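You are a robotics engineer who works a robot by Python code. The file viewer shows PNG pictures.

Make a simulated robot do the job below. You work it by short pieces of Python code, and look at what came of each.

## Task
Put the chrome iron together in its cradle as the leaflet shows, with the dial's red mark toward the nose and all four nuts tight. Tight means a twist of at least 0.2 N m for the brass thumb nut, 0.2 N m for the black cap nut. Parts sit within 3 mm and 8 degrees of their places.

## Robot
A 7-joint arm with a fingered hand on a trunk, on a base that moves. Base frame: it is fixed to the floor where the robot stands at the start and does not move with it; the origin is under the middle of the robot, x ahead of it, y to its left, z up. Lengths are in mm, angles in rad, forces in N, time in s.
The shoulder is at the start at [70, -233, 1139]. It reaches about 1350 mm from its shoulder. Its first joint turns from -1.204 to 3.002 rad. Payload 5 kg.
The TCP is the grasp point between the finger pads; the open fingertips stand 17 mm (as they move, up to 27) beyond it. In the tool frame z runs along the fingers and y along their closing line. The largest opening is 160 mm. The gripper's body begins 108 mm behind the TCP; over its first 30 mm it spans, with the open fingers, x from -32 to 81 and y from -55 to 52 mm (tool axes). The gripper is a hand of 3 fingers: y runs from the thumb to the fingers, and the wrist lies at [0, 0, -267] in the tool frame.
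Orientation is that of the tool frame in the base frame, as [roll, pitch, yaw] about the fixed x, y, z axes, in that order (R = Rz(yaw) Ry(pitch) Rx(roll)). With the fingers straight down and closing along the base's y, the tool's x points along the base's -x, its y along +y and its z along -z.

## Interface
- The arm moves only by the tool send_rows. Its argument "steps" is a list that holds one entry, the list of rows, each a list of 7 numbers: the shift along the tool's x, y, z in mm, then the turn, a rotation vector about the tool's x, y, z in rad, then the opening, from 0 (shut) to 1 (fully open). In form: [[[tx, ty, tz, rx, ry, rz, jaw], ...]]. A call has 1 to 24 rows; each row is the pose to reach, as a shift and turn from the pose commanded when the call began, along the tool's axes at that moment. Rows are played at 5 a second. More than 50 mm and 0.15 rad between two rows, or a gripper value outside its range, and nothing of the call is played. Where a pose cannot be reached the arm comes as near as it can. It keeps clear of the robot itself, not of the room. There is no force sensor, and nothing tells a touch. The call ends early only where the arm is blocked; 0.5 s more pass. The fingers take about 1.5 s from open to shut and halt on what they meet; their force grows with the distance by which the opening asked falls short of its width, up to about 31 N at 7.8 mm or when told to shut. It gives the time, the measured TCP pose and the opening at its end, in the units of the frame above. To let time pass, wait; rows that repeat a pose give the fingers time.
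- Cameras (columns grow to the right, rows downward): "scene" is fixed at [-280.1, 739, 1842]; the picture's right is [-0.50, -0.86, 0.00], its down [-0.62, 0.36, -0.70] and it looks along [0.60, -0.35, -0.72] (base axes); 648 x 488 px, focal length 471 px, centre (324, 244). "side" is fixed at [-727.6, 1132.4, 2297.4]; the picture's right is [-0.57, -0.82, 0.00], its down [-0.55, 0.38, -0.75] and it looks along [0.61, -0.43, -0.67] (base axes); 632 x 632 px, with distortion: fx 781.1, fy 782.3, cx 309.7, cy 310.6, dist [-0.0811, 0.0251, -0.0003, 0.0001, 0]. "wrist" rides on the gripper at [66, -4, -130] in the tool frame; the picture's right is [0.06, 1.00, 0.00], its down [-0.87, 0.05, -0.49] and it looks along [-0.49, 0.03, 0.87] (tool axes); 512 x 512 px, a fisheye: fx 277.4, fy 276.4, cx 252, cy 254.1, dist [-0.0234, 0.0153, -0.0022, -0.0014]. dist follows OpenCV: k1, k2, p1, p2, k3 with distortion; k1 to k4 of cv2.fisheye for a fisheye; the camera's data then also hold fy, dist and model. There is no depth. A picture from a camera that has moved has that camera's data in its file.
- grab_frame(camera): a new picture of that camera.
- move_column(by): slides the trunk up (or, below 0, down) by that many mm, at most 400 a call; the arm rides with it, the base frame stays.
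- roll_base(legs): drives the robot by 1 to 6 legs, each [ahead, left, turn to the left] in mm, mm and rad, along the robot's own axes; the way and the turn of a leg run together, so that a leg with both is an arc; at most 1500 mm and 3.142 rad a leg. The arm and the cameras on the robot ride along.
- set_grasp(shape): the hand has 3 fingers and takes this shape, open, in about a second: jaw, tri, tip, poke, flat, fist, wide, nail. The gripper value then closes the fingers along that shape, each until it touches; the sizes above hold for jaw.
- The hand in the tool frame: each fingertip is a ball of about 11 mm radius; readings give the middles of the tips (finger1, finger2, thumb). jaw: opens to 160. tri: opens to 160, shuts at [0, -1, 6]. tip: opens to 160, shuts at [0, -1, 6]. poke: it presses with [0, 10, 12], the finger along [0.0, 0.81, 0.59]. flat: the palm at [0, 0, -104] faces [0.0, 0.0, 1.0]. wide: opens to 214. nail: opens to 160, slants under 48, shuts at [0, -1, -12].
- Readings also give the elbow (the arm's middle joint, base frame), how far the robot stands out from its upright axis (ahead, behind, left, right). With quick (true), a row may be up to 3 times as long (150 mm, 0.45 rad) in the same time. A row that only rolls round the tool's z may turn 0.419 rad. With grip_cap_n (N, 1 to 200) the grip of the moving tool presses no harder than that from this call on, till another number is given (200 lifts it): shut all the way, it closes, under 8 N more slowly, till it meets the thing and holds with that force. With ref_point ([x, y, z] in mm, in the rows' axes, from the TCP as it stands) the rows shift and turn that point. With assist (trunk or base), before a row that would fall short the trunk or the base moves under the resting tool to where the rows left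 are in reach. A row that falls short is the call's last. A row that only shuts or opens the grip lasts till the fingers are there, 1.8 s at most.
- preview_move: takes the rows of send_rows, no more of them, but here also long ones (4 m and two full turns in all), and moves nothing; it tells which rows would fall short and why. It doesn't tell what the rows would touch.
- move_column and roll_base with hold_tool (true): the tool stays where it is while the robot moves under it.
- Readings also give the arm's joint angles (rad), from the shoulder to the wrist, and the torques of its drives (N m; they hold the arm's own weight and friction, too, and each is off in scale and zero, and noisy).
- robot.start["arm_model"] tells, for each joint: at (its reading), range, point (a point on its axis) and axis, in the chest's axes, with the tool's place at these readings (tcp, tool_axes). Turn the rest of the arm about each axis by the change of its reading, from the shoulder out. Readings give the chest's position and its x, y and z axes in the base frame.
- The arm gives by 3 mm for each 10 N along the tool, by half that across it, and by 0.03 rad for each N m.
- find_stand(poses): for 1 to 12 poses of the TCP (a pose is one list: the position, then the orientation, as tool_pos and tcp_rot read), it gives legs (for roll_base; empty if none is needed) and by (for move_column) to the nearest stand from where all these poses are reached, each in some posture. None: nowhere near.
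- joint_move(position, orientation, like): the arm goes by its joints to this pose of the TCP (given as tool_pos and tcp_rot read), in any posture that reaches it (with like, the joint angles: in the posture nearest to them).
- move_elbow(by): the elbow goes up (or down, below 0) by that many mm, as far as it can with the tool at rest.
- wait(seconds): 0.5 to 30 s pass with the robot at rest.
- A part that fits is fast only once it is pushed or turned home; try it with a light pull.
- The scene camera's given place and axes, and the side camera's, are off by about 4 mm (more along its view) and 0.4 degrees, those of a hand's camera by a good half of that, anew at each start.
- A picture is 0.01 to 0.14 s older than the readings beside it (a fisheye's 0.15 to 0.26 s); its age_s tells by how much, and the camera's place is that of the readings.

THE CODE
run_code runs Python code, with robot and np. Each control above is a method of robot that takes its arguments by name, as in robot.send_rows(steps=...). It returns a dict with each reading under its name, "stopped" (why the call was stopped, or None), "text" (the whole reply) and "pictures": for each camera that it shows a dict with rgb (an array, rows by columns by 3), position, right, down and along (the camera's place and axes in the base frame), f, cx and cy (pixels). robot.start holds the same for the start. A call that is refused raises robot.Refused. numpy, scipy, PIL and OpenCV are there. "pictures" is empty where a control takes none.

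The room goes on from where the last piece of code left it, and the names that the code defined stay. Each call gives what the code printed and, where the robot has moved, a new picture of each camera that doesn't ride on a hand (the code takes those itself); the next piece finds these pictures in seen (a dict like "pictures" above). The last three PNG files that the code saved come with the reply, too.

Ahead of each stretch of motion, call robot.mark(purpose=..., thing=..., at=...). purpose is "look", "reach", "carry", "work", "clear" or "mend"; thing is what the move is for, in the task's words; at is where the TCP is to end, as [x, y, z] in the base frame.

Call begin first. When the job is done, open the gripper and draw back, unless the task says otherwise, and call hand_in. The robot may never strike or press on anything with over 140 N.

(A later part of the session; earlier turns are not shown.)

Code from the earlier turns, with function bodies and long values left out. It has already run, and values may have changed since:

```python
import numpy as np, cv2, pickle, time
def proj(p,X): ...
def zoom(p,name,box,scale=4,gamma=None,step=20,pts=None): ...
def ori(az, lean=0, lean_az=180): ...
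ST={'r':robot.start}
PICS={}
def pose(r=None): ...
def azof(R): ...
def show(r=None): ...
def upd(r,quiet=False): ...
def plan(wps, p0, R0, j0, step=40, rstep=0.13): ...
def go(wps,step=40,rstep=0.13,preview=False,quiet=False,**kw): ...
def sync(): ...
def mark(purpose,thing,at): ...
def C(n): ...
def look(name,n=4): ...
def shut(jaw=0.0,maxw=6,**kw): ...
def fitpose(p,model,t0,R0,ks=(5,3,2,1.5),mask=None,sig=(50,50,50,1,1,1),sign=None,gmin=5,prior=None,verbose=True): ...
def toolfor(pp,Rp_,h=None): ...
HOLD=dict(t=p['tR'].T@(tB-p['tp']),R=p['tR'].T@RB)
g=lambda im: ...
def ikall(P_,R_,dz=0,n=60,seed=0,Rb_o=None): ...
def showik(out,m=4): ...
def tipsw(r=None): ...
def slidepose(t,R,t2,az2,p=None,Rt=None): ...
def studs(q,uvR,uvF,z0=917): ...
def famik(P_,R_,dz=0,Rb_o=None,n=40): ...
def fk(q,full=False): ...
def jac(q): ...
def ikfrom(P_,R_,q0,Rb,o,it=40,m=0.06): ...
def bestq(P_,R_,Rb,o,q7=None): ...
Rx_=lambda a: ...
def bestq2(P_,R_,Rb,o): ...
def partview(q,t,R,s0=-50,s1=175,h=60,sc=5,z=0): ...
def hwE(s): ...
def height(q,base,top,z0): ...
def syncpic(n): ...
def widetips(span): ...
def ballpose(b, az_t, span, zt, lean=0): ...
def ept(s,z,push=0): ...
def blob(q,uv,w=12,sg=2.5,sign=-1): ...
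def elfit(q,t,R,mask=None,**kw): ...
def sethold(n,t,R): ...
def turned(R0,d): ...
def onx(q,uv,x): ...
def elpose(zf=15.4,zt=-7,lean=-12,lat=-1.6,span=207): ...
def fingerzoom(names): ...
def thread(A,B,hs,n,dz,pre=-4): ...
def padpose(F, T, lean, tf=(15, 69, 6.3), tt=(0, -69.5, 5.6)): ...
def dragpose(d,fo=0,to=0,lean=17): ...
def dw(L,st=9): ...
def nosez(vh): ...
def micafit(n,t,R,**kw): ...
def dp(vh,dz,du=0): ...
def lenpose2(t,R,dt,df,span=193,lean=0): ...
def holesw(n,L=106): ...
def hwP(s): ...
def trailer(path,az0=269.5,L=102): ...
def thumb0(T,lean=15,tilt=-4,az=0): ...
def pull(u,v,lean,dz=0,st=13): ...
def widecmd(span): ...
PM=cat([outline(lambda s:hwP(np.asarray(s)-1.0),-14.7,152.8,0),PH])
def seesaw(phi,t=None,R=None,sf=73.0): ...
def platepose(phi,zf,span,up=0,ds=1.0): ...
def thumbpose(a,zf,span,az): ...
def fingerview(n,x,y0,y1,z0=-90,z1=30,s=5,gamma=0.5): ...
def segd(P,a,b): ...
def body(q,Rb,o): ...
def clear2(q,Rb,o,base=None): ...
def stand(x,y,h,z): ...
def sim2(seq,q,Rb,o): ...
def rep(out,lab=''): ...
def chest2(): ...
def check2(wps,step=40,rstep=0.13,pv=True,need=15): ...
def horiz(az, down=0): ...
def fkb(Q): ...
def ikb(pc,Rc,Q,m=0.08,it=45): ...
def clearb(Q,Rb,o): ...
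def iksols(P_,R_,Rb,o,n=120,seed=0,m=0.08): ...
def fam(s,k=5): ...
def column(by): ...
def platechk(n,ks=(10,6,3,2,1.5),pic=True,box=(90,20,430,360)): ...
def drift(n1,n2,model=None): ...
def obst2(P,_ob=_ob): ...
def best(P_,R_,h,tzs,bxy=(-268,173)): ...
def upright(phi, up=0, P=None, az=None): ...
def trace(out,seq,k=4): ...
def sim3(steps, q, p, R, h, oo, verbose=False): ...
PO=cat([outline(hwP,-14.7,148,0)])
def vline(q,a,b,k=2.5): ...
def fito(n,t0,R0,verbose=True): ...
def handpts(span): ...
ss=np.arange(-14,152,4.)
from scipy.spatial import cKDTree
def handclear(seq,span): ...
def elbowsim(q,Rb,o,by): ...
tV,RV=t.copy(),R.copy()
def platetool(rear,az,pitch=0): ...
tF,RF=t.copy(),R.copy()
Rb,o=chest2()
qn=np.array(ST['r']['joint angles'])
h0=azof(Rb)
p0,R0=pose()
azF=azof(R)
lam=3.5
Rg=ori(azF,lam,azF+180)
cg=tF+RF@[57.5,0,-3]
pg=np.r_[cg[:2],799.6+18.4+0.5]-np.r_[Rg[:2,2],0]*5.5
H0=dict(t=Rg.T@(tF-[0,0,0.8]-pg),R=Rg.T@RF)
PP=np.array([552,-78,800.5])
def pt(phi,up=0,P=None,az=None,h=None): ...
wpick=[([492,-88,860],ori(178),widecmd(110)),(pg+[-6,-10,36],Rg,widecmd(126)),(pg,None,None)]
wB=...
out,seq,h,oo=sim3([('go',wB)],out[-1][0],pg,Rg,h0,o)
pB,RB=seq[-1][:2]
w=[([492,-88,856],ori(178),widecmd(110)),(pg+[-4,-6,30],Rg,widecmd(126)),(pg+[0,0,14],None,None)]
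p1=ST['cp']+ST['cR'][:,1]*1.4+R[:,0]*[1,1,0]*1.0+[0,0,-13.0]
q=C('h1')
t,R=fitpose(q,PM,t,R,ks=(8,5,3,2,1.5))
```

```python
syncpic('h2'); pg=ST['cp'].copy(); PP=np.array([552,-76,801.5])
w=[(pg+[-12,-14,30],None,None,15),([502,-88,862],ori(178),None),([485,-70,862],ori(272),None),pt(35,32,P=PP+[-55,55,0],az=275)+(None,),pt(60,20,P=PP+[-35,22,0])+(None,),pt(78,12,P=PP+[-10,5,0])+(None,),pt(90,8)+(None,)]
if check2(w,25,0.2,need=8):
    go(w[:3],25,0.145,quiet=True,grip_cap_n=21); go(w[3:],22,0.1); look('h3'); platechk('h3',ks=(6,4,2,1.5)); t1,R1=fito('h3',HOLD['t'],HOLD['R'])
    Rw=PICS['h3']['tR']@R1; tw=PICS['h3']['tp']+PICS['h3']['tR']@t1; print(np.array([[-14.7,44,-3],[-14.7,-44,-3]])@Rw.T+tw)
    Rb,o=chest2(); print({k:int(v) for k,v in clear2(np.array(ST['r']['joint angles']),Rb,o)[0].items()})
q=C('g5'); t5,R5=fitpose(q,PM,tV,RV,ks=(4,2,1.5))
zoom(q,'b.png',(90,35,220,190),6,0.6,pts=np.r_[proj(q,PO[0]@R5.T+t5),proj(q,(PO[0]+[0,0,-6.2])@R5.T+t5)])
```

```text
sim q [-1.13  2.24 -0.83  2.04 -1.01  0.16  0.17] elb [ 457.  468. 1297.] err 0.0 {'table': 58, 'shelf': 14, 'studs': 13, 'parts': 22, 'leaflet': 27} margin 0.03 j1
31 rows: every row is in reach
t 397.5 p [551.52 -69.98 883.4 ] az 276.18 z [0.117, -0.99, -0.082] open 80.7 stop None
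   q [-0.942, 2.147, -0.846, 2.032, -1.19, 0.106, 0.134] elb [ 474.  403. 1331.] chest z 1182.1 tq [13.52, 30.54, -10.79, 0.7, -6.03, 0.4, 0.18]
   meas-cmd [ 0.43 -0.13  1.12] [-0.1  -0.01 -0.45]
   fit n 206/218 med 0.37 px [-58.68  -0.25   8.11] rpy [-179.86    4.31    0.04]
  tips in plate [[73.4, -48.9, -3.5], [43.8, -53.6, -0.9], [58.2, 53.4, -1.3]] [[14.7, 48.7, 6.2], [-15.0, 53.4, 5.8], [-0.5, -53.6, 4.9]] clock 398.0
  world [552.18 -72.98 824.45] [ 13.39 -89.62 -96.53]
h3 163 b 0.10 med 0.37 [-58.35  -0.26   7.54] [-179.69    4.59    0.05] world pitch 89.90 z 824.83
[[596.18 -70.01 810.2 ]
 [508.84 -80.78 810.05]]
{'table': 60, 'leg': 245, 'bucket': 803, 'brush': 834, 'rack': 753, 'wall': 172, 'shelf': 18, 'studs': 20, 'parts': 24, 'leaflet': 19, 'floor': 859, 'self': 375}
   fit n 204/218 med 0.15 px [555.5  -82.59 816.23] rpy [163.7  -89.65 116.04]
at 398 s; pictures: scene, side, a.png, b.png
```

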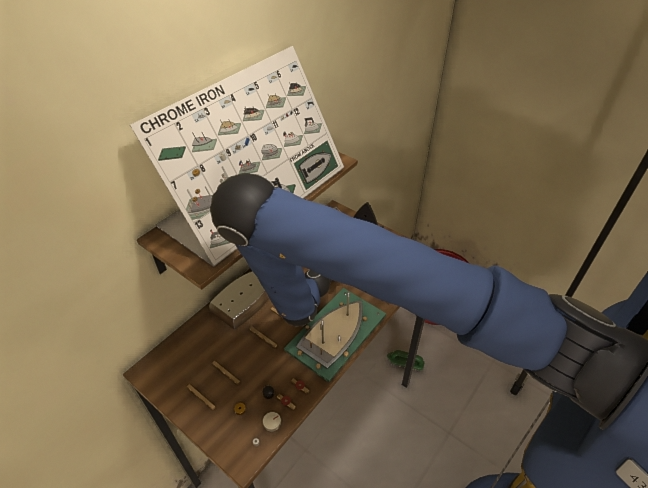

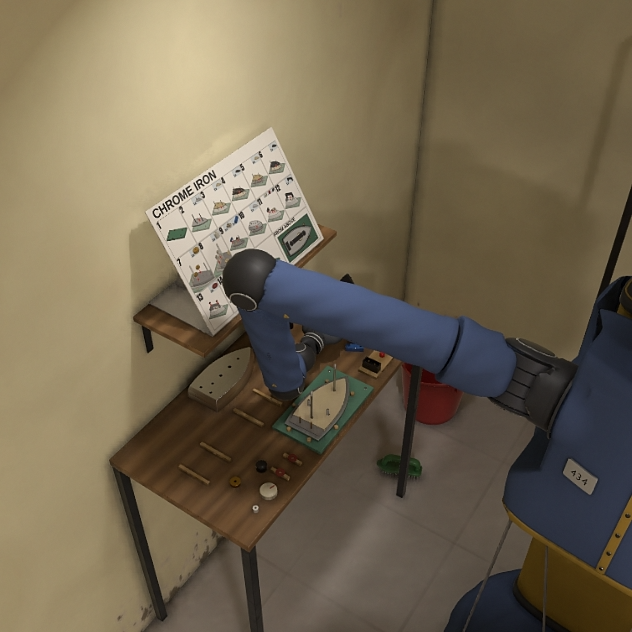

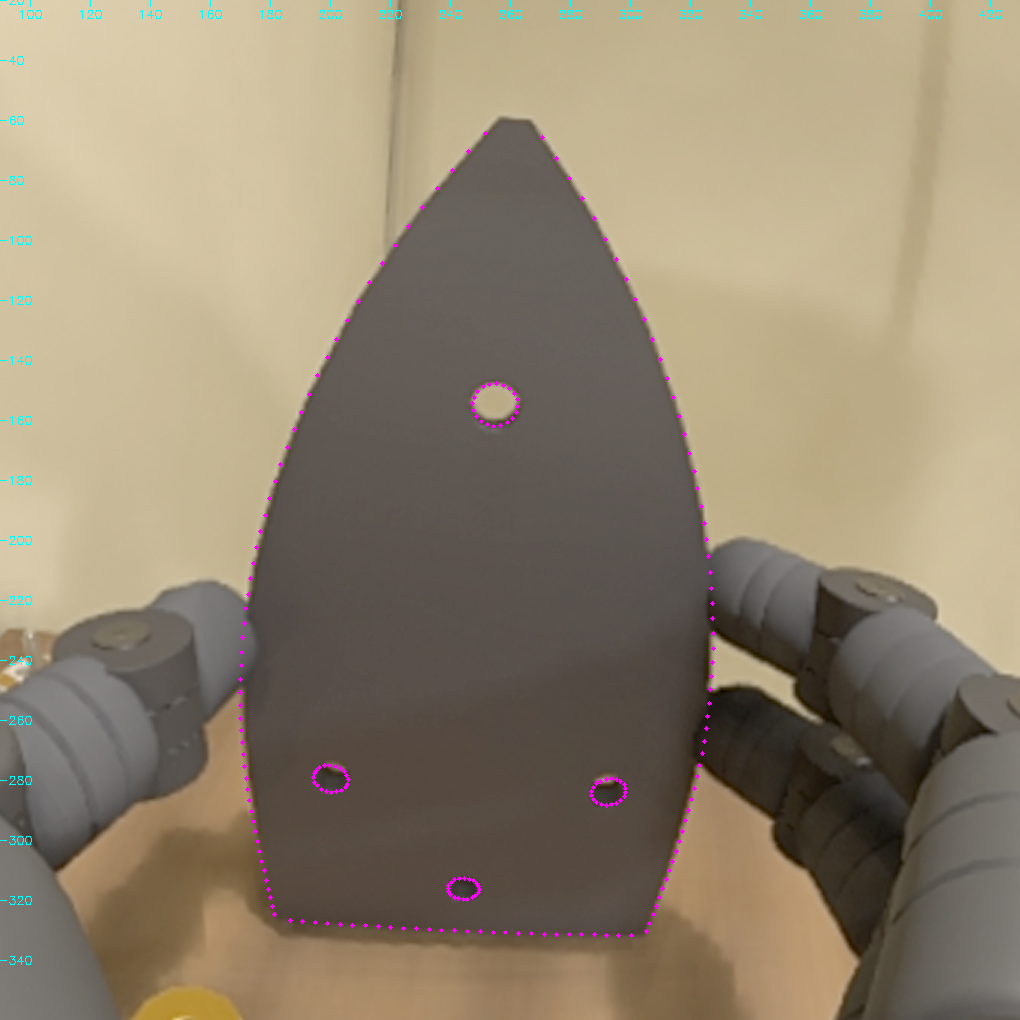

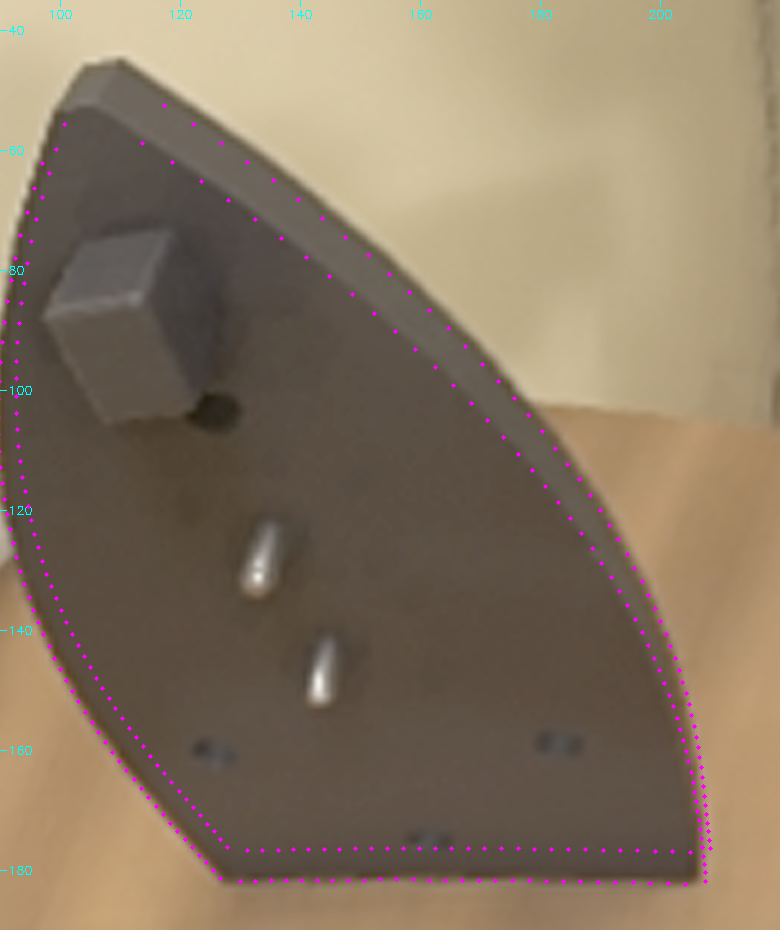

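```python
p1=ST['cp']+[0,0,-9.6]
go([(p1+[0,0,3.6],None,None,3),(p1,None,None,1.2)],quiet=True); print(ST['r']['joint torques'])
look('h4'); t1,R1=fito('h4',HOLD['t'],HOLD['R']); print(ST['r']['joint torques'])
Rw=PICS['h4']['tR']@R1; tw=PICS['h4']['tp']+PICS['h4']['tR']@t1; fz=np.array([[-14.7,44,-3],[-14.7,-44,-3]])@Rw.T+tw; print(fz)
if ST['r']['joint torques'][4]>-4.8:
    go([(None,None,None),(None,None,None)],grip_cap_n=4,quiet=True)
    look('h5'); platechk('h5',ks=(3,2,1.5)); t1,R1=fito('h5',HOLD['t'],HOLD['R']); print(ST['r']['joint torques'])
    Rw=PICS['h5']['tR']@R1; tw=PICS['h5']['tp']+PICS['h5']['tR']@t1; print(np.array([[-14.7,44,-3],[-14.7,-44,-3]])@Rw.T+tw)
```

```text
[14.62, 28.3, -7.92, -0.26, -3.94, -0.03, 0.15]
h4 161 b 0.05 med 0.34 [-57.92  -0.01   7.63] [-179.99    4.93   -0.07] world pitch 90.30 z 815.65
[14.7, 27.76, -7.73, -1.03, -3.6, -0.25, 0.14]
[[595.95 -70.29 800.93]
 [508.54 -80.52 801.  ]]
   fit n 212/218 med 0.23 px [-57.71  -0.41   7.85] rpy [-179.81    3.17    0.07]
  tips in plate [[72.3, -50.6, -2.2], [42.8, -55.7, -0.2], [57.9, 53.3, -0.7]] [[14.5, 50.3, 6.2], [-15.0, 55.3, 5.9], [0.2, -53.6, 5.2]] clock 401.2
  world [552.17 -72.37 815.75] [  4.27 -88.54 -87.3 ]
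h5 169 b 0.09 med 0.41 [-57.89  -0.36   7.85] [-179.88    4.64    0.04] world pitch 90.01 z 815.57
[16.15, 28.34, -8.4, -1.01, -3.56, -0.51, 0.16]
[[596.19 -70.05 800.93]
 [508.83 -80.62 800.81]]
at 401 s; pictures: scene, side, a.png
```

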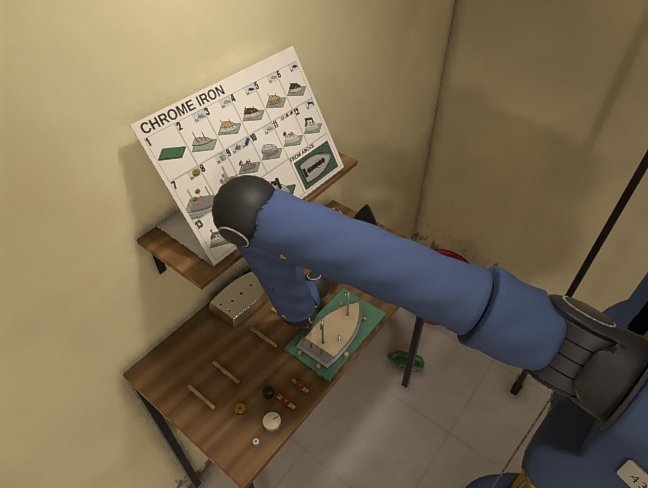

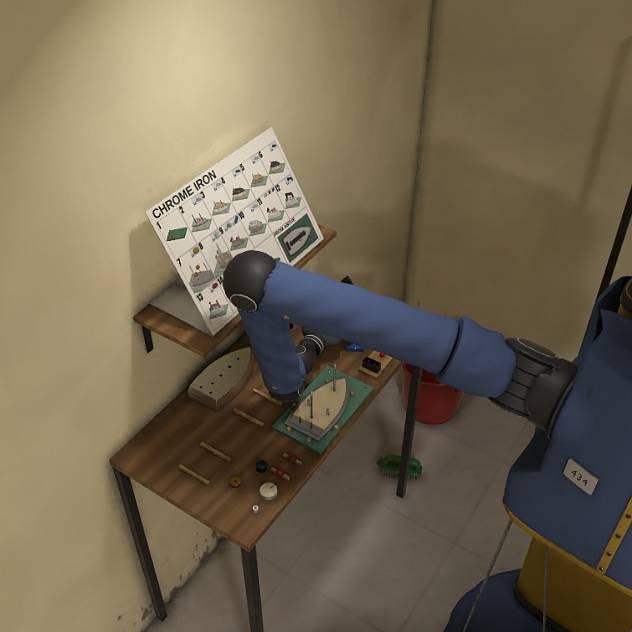

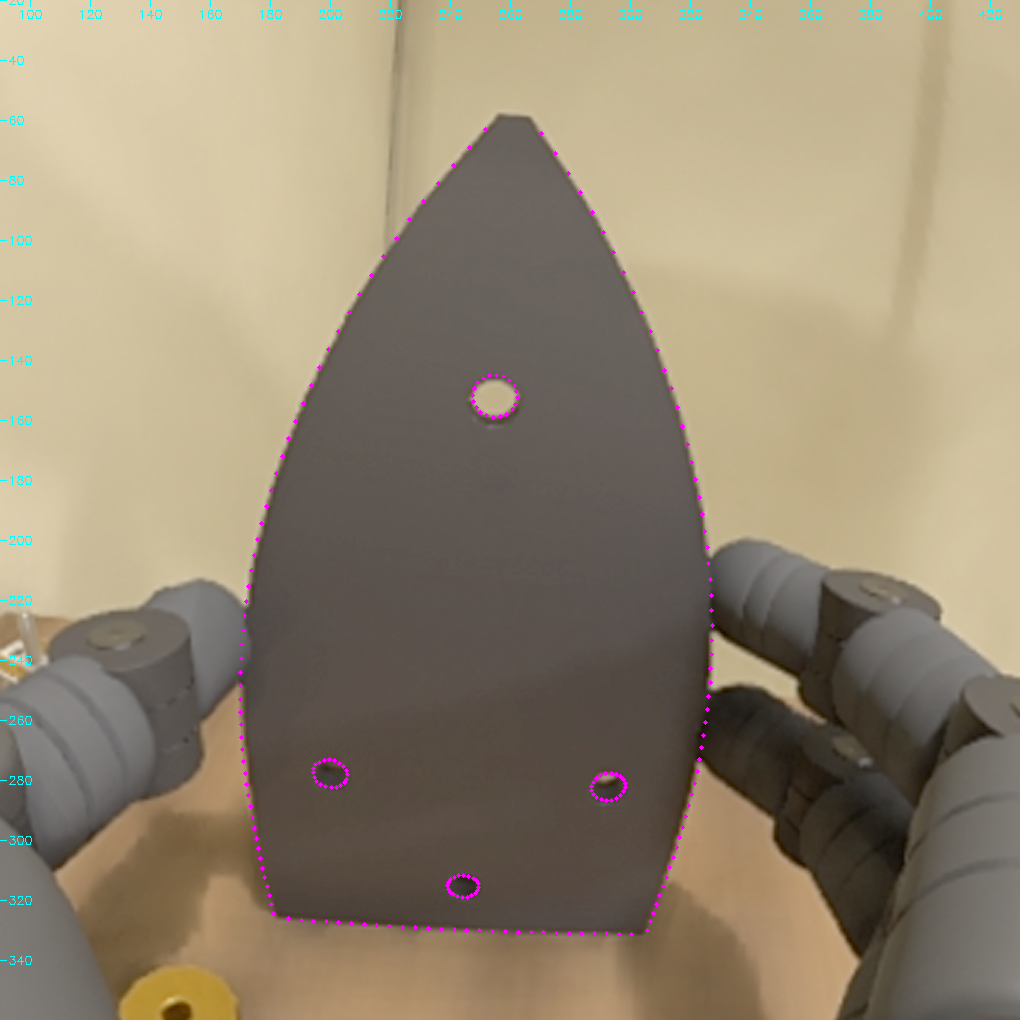

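```python
for n in('g6','g7'):
    fito(n,PICS[n]['tR'].T@(tV-PICS[n]['tp']),PICS[n]['tR'].T@RV)
for k in range(3): t1,R1=fito('h5',t1,R1)
```

```text
g6 165 b 0.31 med 0.27 [-51.65   1.49  59.88] [179.86  13.97   0.52] world pitch 90.06 z 815.87
g7 178 b 0.44 med 0.36 [-52.52  -0.08  11.67] [179.56  10.58   0.17] world pitch 89.82 z 816.62
h5 169 b 0.09 med 0.41 [-57.89  -0.36   7.85] [-179.88    4.63    0.04] world pitch 90.00 z 815.57
h5 169 b 0.09 med 0.41 [-57.89  -0.36   7.85] [-179.88    4.63    0.04] world pitch 90.00 z 815.57
h5 169 b 0.09 med 0.41 [-57.89  -0.36   7.85] [-179.88    4.63    0.04] world pitch 90.00 z 815.57
at 401 s; pictures: none, as the robot has not moved
```

```python
go([(None,None,widecmd(s)) for s in(95,98.5,102,105.5,109,113,119,127)],quiet=True)
look('h6'); t1,R1=fito('h6',t1,R1); show()
tU=PICS['h6']['tp']+PICS['h6']['tR']@t1; RU=PICS['h6']['tR']@R1
foot=tU+RU@[-14.7,0,-3.1]; azU=np.degrees(np.arctan2(RU[1,2],RU[0,2])); print(foot,azU)
dA=np.array([np.cos(np.radians(azU)),np.sin(np.radians(azU)),0])   # from the plate toward the flat side (+v)
PLpts=np.vstack([np.c_[ss,f*hwP(ss),0*ss-3] for f in(-1,-.5,0,.5,1)]+[[[s_,0,-16] for s_ in(57,84,120,135)]])@RU.T+tU; KT=cKDTree(PLpts)
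sync(); Rb,o=chest2(); qn=np.array(ST['r']['joint angles']); h0=azof(Rb); p0,R0=pose()
RA=horiz(azU,1.5); pA=foot+[0,0,64.7]-RA[:,2]*5
for turn,dz in((-14,115),(-20,115),(-20,60),(-25,100)):
    steps=[('go',[(p0+dA*40+[0,0,5],None,None),(np.array([528,-15,896.]),horiz(279,26),None),(np.array([452,-2,905.]),horiz(279,48),None)]),('col',dz),
      ('go',[(np.array([405,-58,900.]),horiz(268,78),None),(np.array([410,-168,895.]),ori(225),None)]),('turn',turn),
      ('go',[(np.array([505,-225,905.]),ori(150),None),(pA-dA*100+[0,0,32],horiz(azU,45),None),(pA-dA*48+[0,0,3],RA,None),(pA,None,None)])]
    out,seq,h,oo=sim3(steps,qn,p0,R0,h0,o); rep(out,'%d %d'%(turn,dz))
    if turn==-20 and dz==115: trace(out,seq,6); print(handclear(seq,130).round())
```

```text
h6 175 b 0.09 med 0.40 [-56.77  -0.04   7.81] [-179.98    5.63    0.  ] world pitch 91.00 z 815.79
t 404.2 p [552.64 -69.02 873.  ] az 275.89 z [0.113, -0.99, -0.081] open 101.1 stop None
   q [-0.958, 2.128, -0.822, 2.016, -1.204, 0.105, 0.138] elb [ 480.  398. 1319.] chest z 1183.1 tq [15.23, 26.79, -8.46, -0.12, -3.6, 0.17, 0.09]
[553.48 -75.53 801.14] 96.50950703307733
-14 115 q [ 1.75  2.46 -2.31  1.32 -0.22  1.56  2.28] elb [ 180. -353. 1197.] err 0.0 {'table': 36, 'shelf': 16, 'studs': 22, 'parts': 14, 'leaflet': 17} margin 0.08 j2
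-20 115 q [ 1.78  2.36 -2.34  1.36 -0.19  1.51  2.32] elb [ 177. -377. 1193.] err 0.0 {'table': 36, 'shelf': 16, 'studs': 22, 'parts': 14, 'leaflet': 17} margin 0.08 j2
0 [551. -56. 875.] [-0.97  2.13 -0.79  2.01 -1.23  0.13  0.13] [ 483.  403. 1318.] 0 {'table': 50, 'shelf': 16, 'studs': 22, 'parts': 14, 'leaflet': 17}
6 [532. -18. 892.] [-0.66  2.29 -1.01  2.18 -0.98  0.07  0.07] [ 436.  393. 1443.] 0 {'shelf': 44, 'studs': 53, 'leaflet': 45}
12 [452.  -2. 905.] [-0.26  2.49 -1.37  2.4  -0.59 -0.02 -0.12] [ 348.  290. 1590.] 0 {}
18 [452.  -2. 905.] [-0.33  2.24 -1.27  2.33 -0.64 -0.16  0.01] [ 442.  279. 1596.] 0 {}
24 [412. -50. 901.] [-0.    2.33 -1.89  2.32 -0.04 -0.06 -0.32] [ 395.  157. 1659.] 0 {}
30 [ 408. -113.  898.] [ 0.21  2.35 -2.21  2.21  0.15  0.11 -0.13] [ 377.   72. 1656.] 0 {}
36 [ 410. -168.  895.] [ 0.32  2.37 -2.29  2.13  0.2   0.21  0.14] [ 347.  -16. 1653.] 0 {}
42 [ 421. -175.  896.] [ 0.14  2.37 -1.77  2.19 -0.01  0.17  0.34] [ 316. -105. 1667.] 0 {}
48 [ 455. -195.  900.] [ 0.2   2.36 -1.77  2.11 -0.07  0.24  0.78] [ 309. -125. 1660.] 0 {}
54 [ 488. -215.  903.] [ 0.27  2.35 -1.77  2.02 -0.14  0.3   1.22] [ 302. -148. 1650.] 0 {}
60 [ 516. -217.  904.] [ 0.38  2.32 -1.8   1.88 -0.18  0.53  1.58] [ 295. -186. 1622.] 0 {}
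66 [ 539. -200.  901.] [ 0.63  2.27 -1.9   1.7  -0.16  0.85  1.88] [ 278. -252. 1561.] 0 {}
72 [ 562. -183.  898.] [ 0.97  2.29 -2.03  1.57 -0.18  1.05  2.2 ] [ 236. -326. 1475.] 0 {}
78 [ 562. -154.  883.] [ 1.4   2.3  -2.22  1.4  -0.15  1.35  2.28] [ 204. -374. 1335.] 0 {}
84 [ 558. -112.  868.] [ 1.77  2.35 -2.35  1.29 -0.18  1.57  2.32] [ 181. -376. 1196.] 0 {'table': 50}
86 [554. -80. 866.] [ 1.78  2.36 -2.34  1.36 -0.19  1.51  2.32] [ 177. -377. 1193.] 0 {'table': 36}
[ 11.  21.  32.  34.  37.  39.  43.  46.  51.  55.  59.  64.  69.  69.  69.  69.  69.  69.  69.  60.  52.  44.  38.  34.  32.  33.  30.  33.  40.  51.  63.
  77.  90. 105. 119. 127. 127. 127. 127. 127. 127. 118. 108.  99.  90.  81.  73.  66.  60.  55.  50.  49.  49.  53.  54.  55.  58.  59.  56.  55.  54.  55.
  55.  56.  57.  59.  62.  65.  69.  72.  76.  78.  80.  83.  78.  74.  69.  65.  61.  56.  52.  48.  44.  39.  25.  12.   6.]
-20 60 q [ 1.72  2.4  -2.2   1.43 -0.33  1.49  2.28] elb [ 159. -388. 1162.] err 0.0 {'table': 36, 'shelf': 16, 'studs': 22, 'parts': 14, 'leaflet': 17} margin 0.02 j2
-25 100 q [ 1.79  2.28 -2.33  1.4  -0.2   1.47  2.34] elb [ 171. -398. 1181.] err 0.0 {'table': 36, 'shelf': 16, 'studs': 22, 'parts': 14, 'leaflet': 17} margin 0.08 j2
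at 404 s; pictures: scene, side
```

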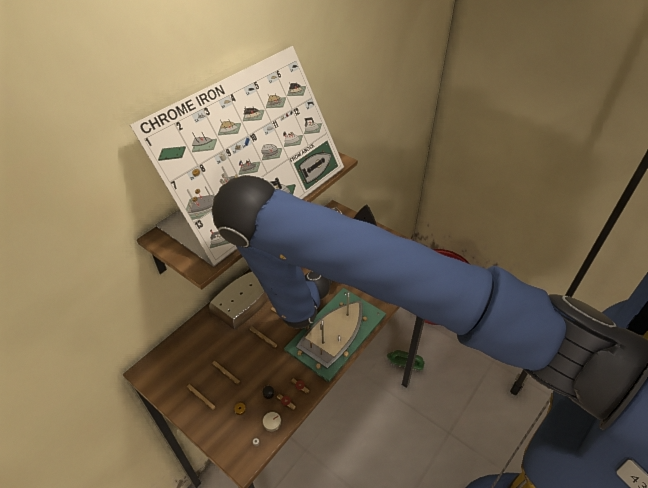

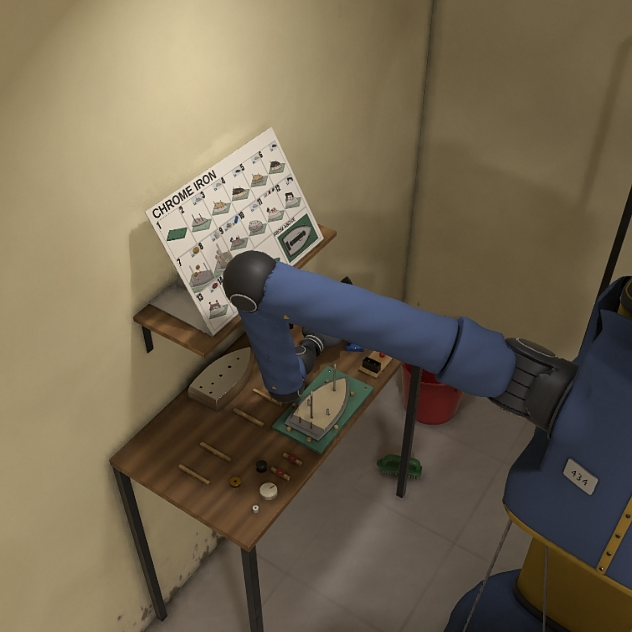

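```python
mark('mend','pressure plate',pA)
w=[(p0+dA*40+[0,0,8],None,widecmd(131),15),(np.array([528,-15,896.]),horiz(279,26),None),(np.array([452,-2,905.]),horiz(279,48),None)]
if check2(w,30,0.12,need=10):
    go(w,30,0.12,grip_cap_n=200)
    r=upd(robot.move_column(by=115.,hold_tool=True)); sync()
    w=[(np.array([405,-58,900.]),horiz(268,78),None),(np.array([410,-168,895.]),ori(225),None)]
    if check2(w,35,0.13):
        go(w,35,0.13)
        r=upd(robot.roll_base(legs=[[0,0,float(np.radians(-17))]],hold_tool=True)); sync()
        w=[(np.array([505,-225,905.]),ori(150),None),(pA-dA*100+[0,0,32],horiz(azU,45),None),(pA-dA*48+[0,0,3],RA,None)]
        print(check2(w,35,0.13),handclear(plan(w,ST['cp'],ST['cR'],0,10,.05),131).min())
```

```text
sim q [-0.25  2.5  -1.38  2.4  -0.6  -0.02 -0.12] elb [ 347.  289. 1590.] err 0.0 {'table': 51, 'shelf': 17, 'studs': 22, 'parts': 15, 'leaflet': 18} margin 0.07 j2
11 rows: every row is in reach
t 406.9 p [451.07  -4.85 905.8 ] az 279.33 z [0.117, -0.657, -0.745] open 107.0 stop None
   q [-0.243, 2.503, -1.384, 2.409, -0.593, -0.044, -0.127] elb [ 338.  283. 1599.] chest z 1181.7 tq [6.62, 34.38, -3.44, -4.04, -2.31, -0.37, 0.13]
   meas-cmd [-0.93 -2.85  0.8 ] [ 0.23 -0.33  0.66]
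t 409.1 p [451.67  -3.04 905.2 ] az 279.21 z [0.115, -0.659, -0.743] open 107.0 stop None
   q [-0.33, 2.25, -1.283, 2.339, -0.639, -0.178, 0.01] elb [ 433.  279. 1603.] chest z 1296.9 tq [7.88, 39.99, -3.07, -0.63, -2.35, -0.12, 0.14]
sim q [ 0.39  2.4  -2.41  2.11  0.21  0.23  0.13] elb [ 344.   -5. 1649.] err 0.0 {} margin 0.16 j3
11 rows: every row is in reach
t 412.3 p [ 407.66 -169.6   893.8 ] az 224.78 z [-0.005, -0.001, -1.0] open 107.0 stop None
   q [0.377, 2.391, -2.407, 2.112, 0.227, 0.222, 0.136] elb [ 344.   -1. 1654.] chest z 1294.9 tq [-21.32, 35.85, -3.94, -6.31, -0.09, -0.11, 0.1]
   meas-cmd [-2.34 -1.6  -1.2 ] [-0.06  0.27 -0.22]
t 415.3 p [ 408.55 -167.58  895.1 ] az 224.78 z [0.002, 0.003, -1.0] open 107.0 stop None
   q [0.15, 2.381, -1.859, 2.215, 0.056, 0.15, 0.18] elb [ 314.  -83. 1672.] chest z 1296.2 tq [-7.59, 40.46, -0.91, -4.81, -0.12, -0.18, 0.18]
sim q [ 1.74  2.4  -2.32  1.25 -0.19  1.62  2.31] elb [ 183. -370. 1197.] err 0.0 {'table': 60} margin 0.16 j2
27 rows: every row is in reach
True 39.40846206735414
at 415 s; pictures: scene, side
```

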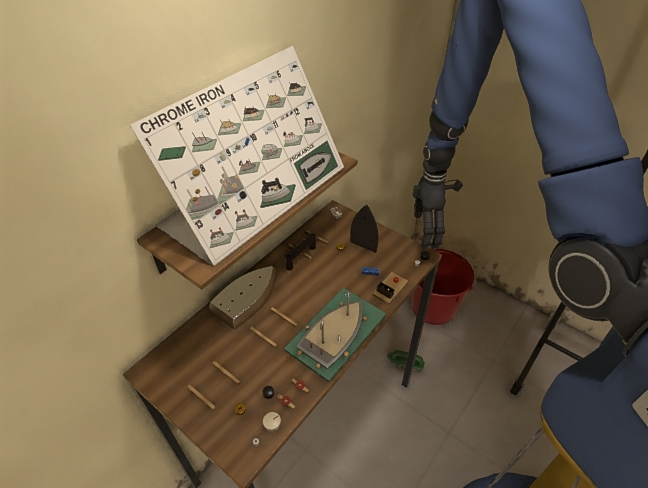

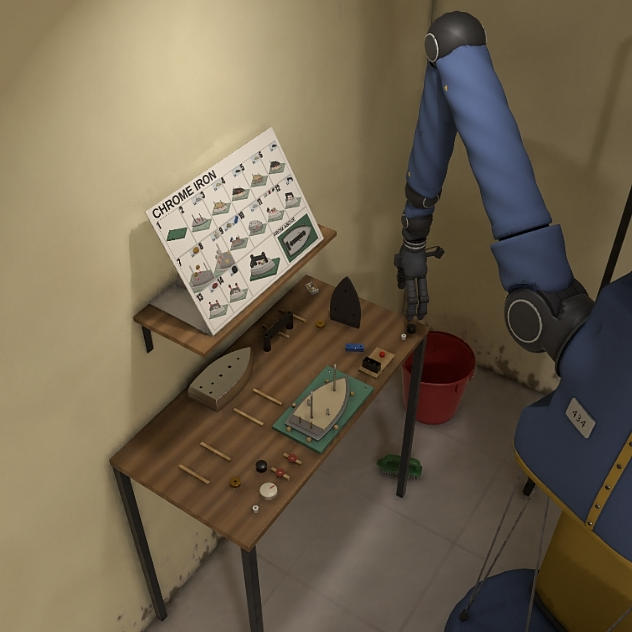

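```python
go(w,35,0.13); look('h7'); q=C('h7')
RV=np.c_[[0,0,1.],np.cross(-dA,[0,0,1.]),-dA]; tV=foot-dA*3.1+[0,0,14.7]
t,R=fitpose(q,PM,tV,RV,ks=(10,6,3,2,1.5)); n='h7'; t1,R1=fito(n,PICS[n]['tR'].T@(t-PICS[n]['tp']),PICS[n]['tR'].T@R); print(tV,PICS[n]['tp']+PICS[n]['tR']@t1,np.degrees(np.arctan2(-R[1,2],-R[0,2])))
zoom(q,'a.png',(90,20,430,360),3,0.6,pts=proj(q,PM[0]@R.T+t))
```

```text
t 421.5 p [ 558.94 -127.45  867.9 ] az 91.10 z [-0.115, 0.993, -0.026] open 107.0 stop None
   q [1.742, 2.398, -2.316, 1.257, -0.237, 1.611, 2.264] elb [ 183. -365. 1204.] chest z 1295.9 tq [-28.66, -6.39, 15.26, -1.08, 1.25, 1.24, 0.17]
   meas-cmd [-0.55  0.73 -1.07] [0.01 0.14 0.07]
   fit n 188/218 med 0.21 px [553.35 -76.59 814.37] rpy [178.96 -88.73 -81.8 ]
h7 150 b 0.33 med 0.25 [-50.01   0.55  51.89] [-179.22    3.41   -0.11] world pitch 91.83 z 814.57
[553.83 -78.61 815.84] [553.24 -75.49 814.57] 97.15088105936746
at 422 s; pictures: scene, side, a.png
```

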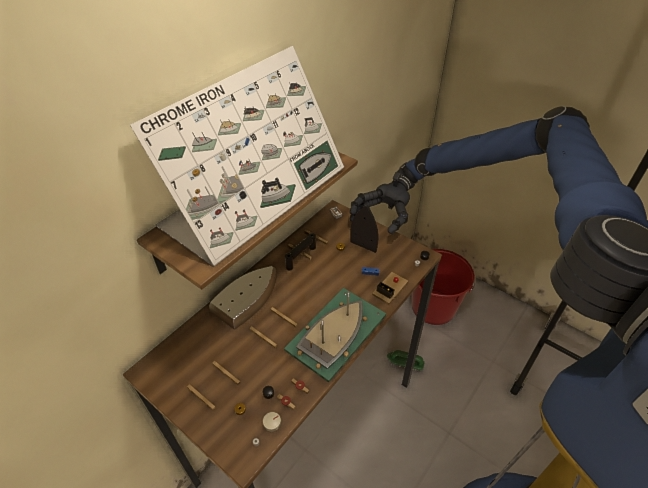

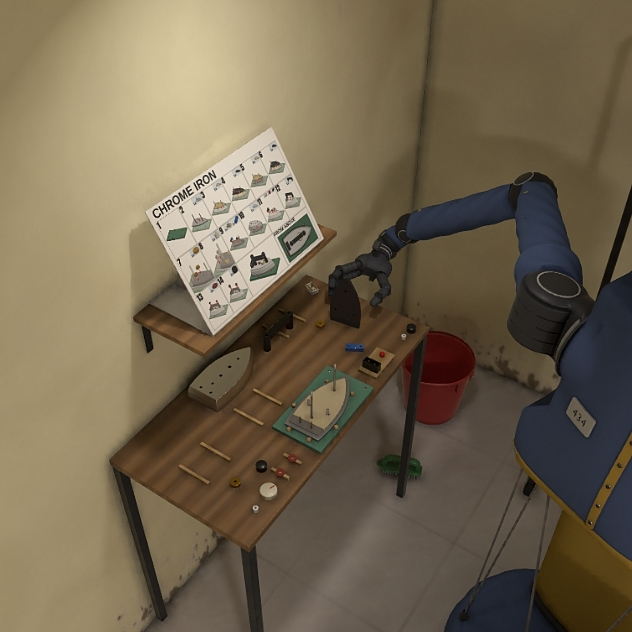

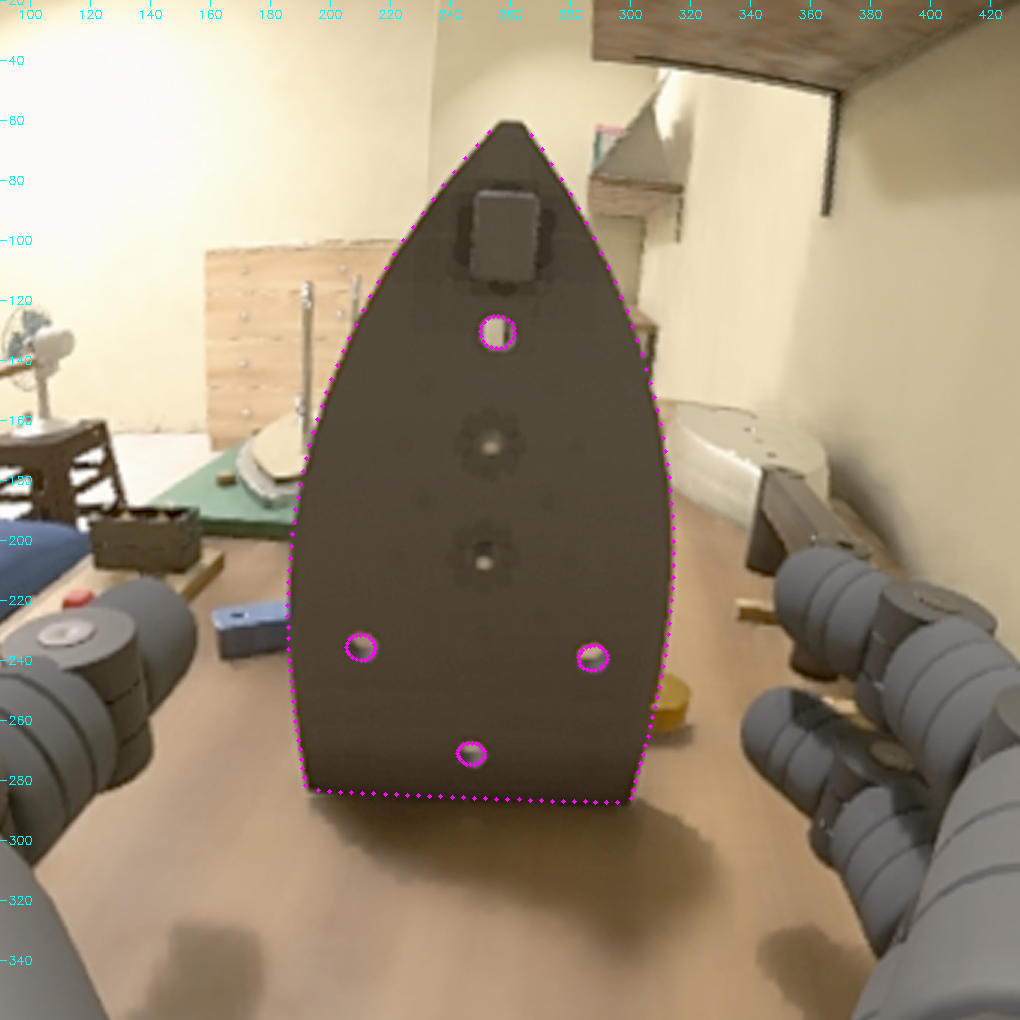

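```python
syncpic('h7'); tV,RV=t.copy(),R.copy(); azV=96.9; dA=np.array([np.cos(np.radians(azV)),np.sin(np.radians(azV)),0])
RA=horiz(azV,0.8); c=tV+RV@[50.5,0,-2.8]; pA=c-RA@[0,0,5.5]
w=[(pA-dA*12+[0,0,1],RA,widecmd(126),16),(pA,None,None,6)]
if check2(w,16,0.1):
    go(w,16,0.1); look('h8'); q=C('h8'); t,R=fitpose(q,PM,tV,RV,ks=(6,3,2,1.5)); print((tipsw()-t)@R,ST['r']['fingertips'])
    n='h8'; t1,R1=fito(n,PICS[n]['tR'].T@(t-PICS[n]['tp']),PICS[n]['tR'].T@R); print((np.array([[15,63,6],[-15,63,6],[0,-64,5]])-t1)@R1)
    zoom(q,'a.png',(90,20,430,360),3,0.6,pts=proj(q,PM[0]@R.T+t))
```

```text
sim q [ 1.76  2.41 -2.3   1.34 -0.25  1.53  2.27] elb [ 179. -371. 1187.] err 0.0 {'table': 33} margin 0.15 j2
6 rows: every row is in reach
t 423.4 p [554.69 -82.26 867.5 ] az 98.95 z [-0.124, 0.992, -0.013] open 102.5 stop None
   q [1.759, 2.409, -2.302, 1.34, -0.262, 1.541, 2.257] elb [ 175. -366. 1198.] chest z 1295.3 tq [-27.14, -6.82, 16.46, -1.46, 1.23, 1.24, 0.04]
   meas-cmd [ 0.87 -1.88  2.5 ] [ 0.07 -0.01  0.24]
   fit n 177/218 med 0.19 px [553.8  -77.68 815.51] rpy [179.87 -89.1  -82.83]
[[ 66.9  -62.5   -2.26]
 [ 36.71 -62.8   -1.57]
 [ 51.93  63.7   -0.46]] [[15.0, 62.2, 6.1], [-15.2, 62.5, 6.2], [0.0, -64.0, 4.8]]
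h8 145 b 0.19 med 0.21 [-51.77  -0.29   6.43] [179.98   2.47  -0.03] world pitch 91.85 z 815.66
[[ 66.7  -63.32  -2.47]
 [ 36.73 -63.31  -1.18]
 [ 51.81  63.68  -0.78]]
at 424 s; pictures: scene, side, a.png
```

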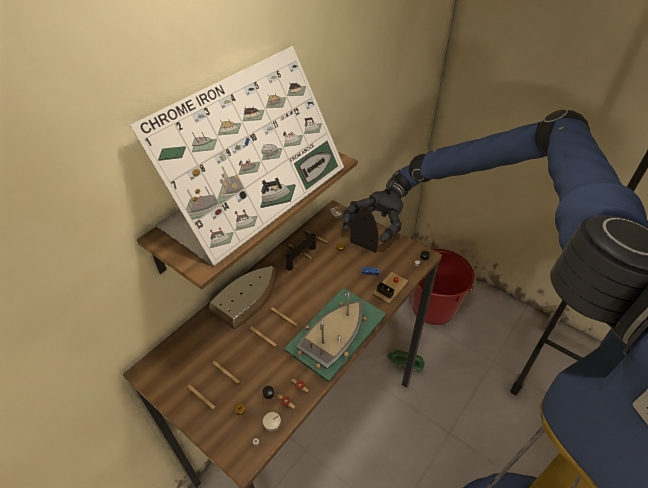

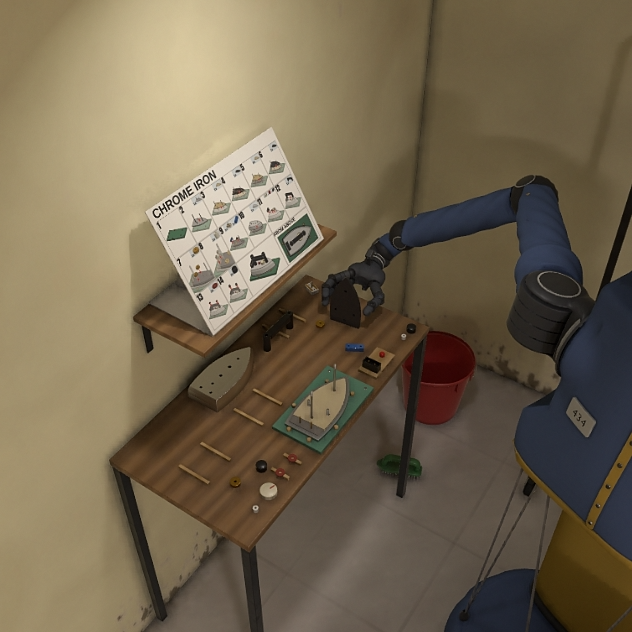

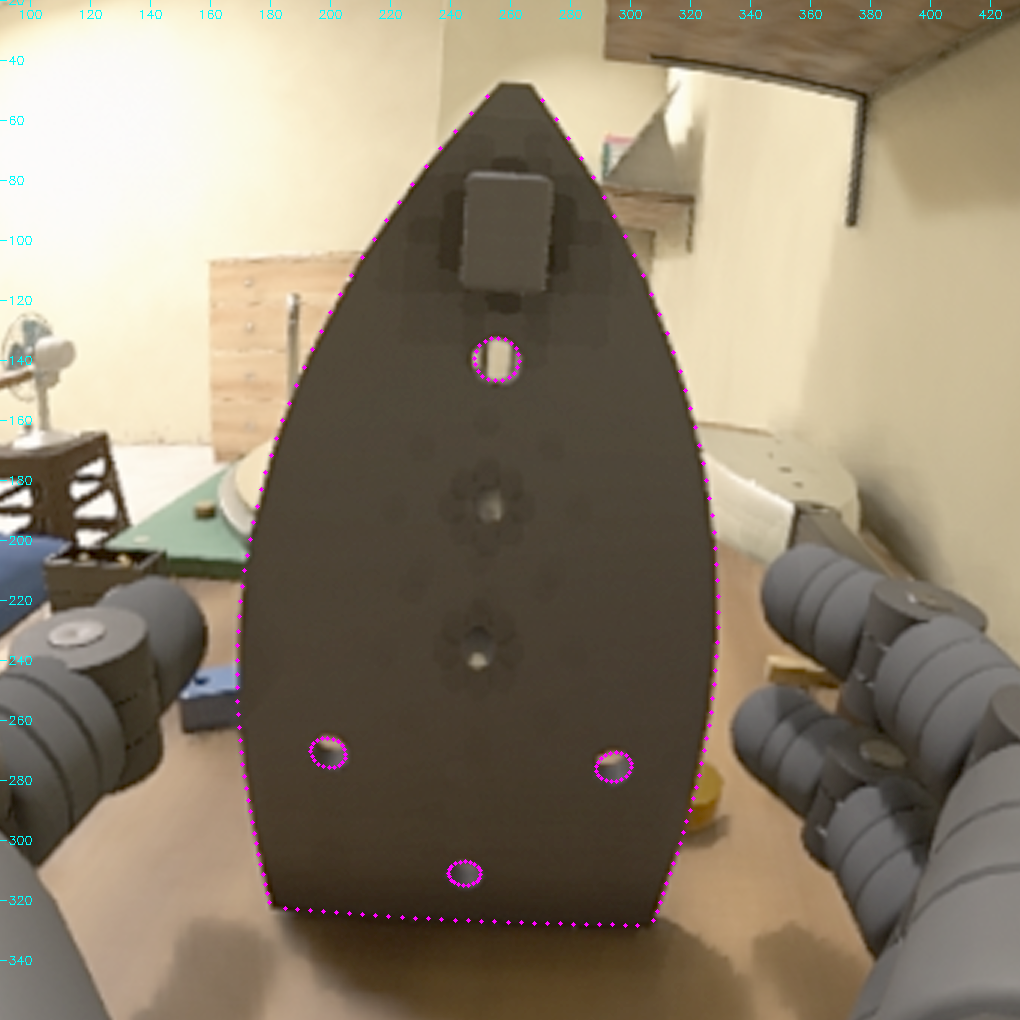

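```python
go([(ST['cp']+dA*1.9+[0,0,-1.8],None,widecmd(119))],quiet=True,grip_cap_n=23)
shut(widecmd(85),maxw=1,grip_cap_n=23)
look('h9'); q=C('h9'); t,R=fitpose(q,PM,t,R,ks=(8,5,3,2,1.5)); d=(tipsw()-t)@R; print(d); sethold('h9',t,R)
if abs(d[:,2]+3.1).max()<2.6:
    p1=ST['cp'].copy(); go([(p1+[0,0,4],None,None,1.4),(p1+[0,0,10],None,None,2)]); look('h10'); platechk('h10',ks=(6,4,2,1.5)); drift('h9','h10')
```

```text
shut [82.7, 83.0] [[15.1, 49.9, 6.0], [-15.4, 53.4, 6.8], [-0.4, -54.2, 4.9]] tq [-27.61, -8.39, 15.92, -1.88, 1.39, 0.74, 0.12]
   fit n 185/218 med 0.22 px [552.42 -77.31 815.86] rpy [-176.47  -88.63  -85.96]
[[ 64.7  -50.41  -4.84]
 [ 34.18 -53.87  -4.49]
 [ 49.38  53.72  -4.05]]
hold [-49.81  -0.39   3.11] [-179.52    2.1    -0.07]
t 428.3 p [553.91 -80.13 875.  ] az 95.11 z [-0.124, 0.992, -0.016] open 82.9 stop None
   q [1.747, 2.416, -2.281, 1.36, -0.272, 1.531, 2.258] elb [ 175. -367. 1203.] chest z 1295.1 tq [-27.66, -7.55, 19.62, 0.91, 1.7, 2.55, 0.18]
   meas-cmd [ 0.32 -1.64  1.8 ] [-0.11  0.02  0.25]
   fit n 199/218 med 0.25 px [-50.01  -0.34   2.62] rpy [179.97   1.57  -0.05]
  tips in plate [[65.0, -50.3, -5.2], [34.4, -53.8, -5.2], [49.6, 53.8, -3.6]] [[15.1, 49.9, 6.0], [-15.4, 53.4, 6.8], [-0.4, -54.2, 4.9]] clock 428.8
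  world [553.38 -78.38 824.96] [-176.98  -89.22  -85.96]
drift thumb/front/rear in tool [[-0.17, 0.07, 0.42], [-0.22, 0.08, -0.19], [-0.23, 0.07, -0.46]]
at 429 s; pictures: scene, side, a.png
```

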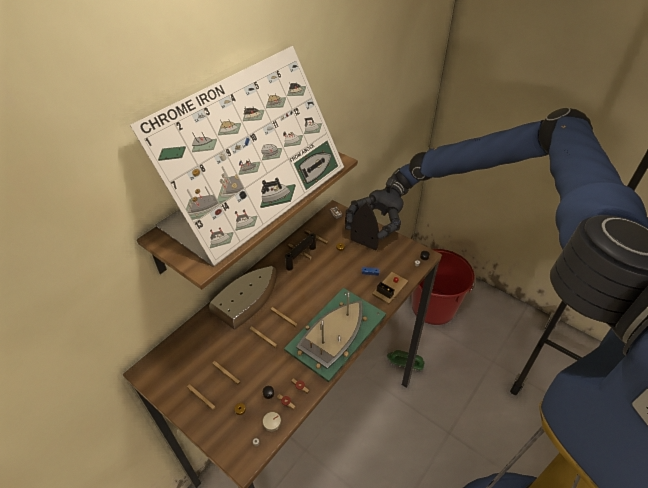

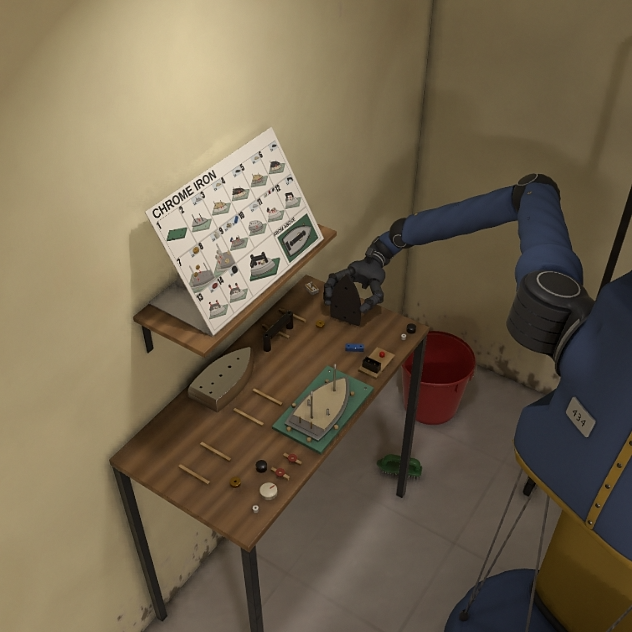

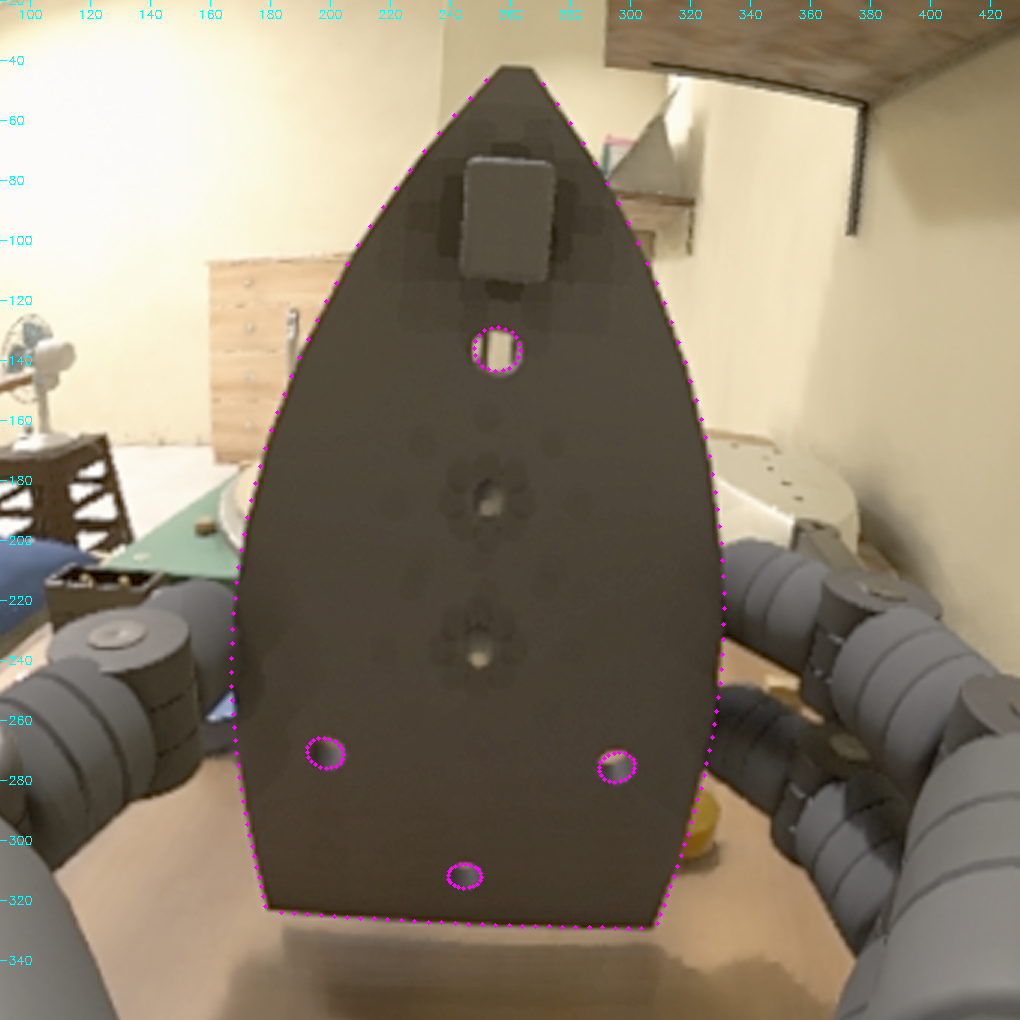

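```python
mark('carry','pressure plate',[428,232,840]); syncpic('h10')
w=[platetool([549,-82,829],97,76)+(None,),platetool([525,-105,832],97,45)+(None,),platetool([500,-125,840],100,12)+(None,),platetool([495,-128,850],108,0)+(None,)]
if check2(w,22,0.1):
    go(w,22,0.1); look('h11'); platechk('h11',ks=(6,4,2,1.5)); drift('h10','h11')
    w=[platetool([520,-70,900],180,0)+(None,),platetool([455,30,945],240,0)+(None,),platetool([440,170,946],270.8,0)+(None,),platetool([427,282-22,938],270.8,0)+(None,)]
    check2(w+[platetool([427,282,938],270.8,0)+(None,),platetool([427,282,842],270.8,0)+(None,)],30,0.14,need=0)
```

```text
sim q [ 0.71  2.3  -1.68  2.15 -0.65  0.06  2.27] elb [ 286. -247. 1550.] err 0.0 {'table': 55, 'shelf': 42, 'leaflet': 68} margin 0.16 j2
18 rows: every row is in reach
t 432.9 p [480.89 -79.8  853.5 ] az 107.66 z [0.009, -0.018, -1.0] open 83.0 stop None
   q [0.654, 2.3, -1.679, 2.152, -0.586, 0.058, 2.285] elb [ 287. -228. 1569.] chest z 1297.9 tq [-10.85, 37.8, 10.77, -4.26, -0.14, -0.12, 0.2]
   meas-cmd [0.99 0.47 2.25] [ 0.48 -0.09 -0.29]
   fit n 211/218 med 0.28 px [-49.96  -0.25   1.79] rpy [-180.      0.32   -0.09]
  tips in plate [[64.2, -49.8, -5.8], [34.4, -53.7, -5.2], [49.6, 53.9, -3.4]] [[14.3, 49.4, 7.2], [-15.4, 53.4, 6.8], [-0.4, -54.2, 4.9]] clock 433.4
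  world [ 495.41 -127.46  852.81] [ -0.14   0.94 107.75]
drift thumb/front/rear in tool [[0.04, 0.05, 0.4], [0.1, 0.04, 0.79], [0.09, 0.06, 0.18]]
sim q [ 0.01  2.05 -0.78  2.32 -0.69 -0.08  0.08] elb [ 449.  -42. 1531.] err 0.0 {'shelf': 43, 'studs': 15, 'leaflet': 68} margin 0.11 j2
31 rows: every row is in reach
at 433 s; pictures: scene, side, a.png
```

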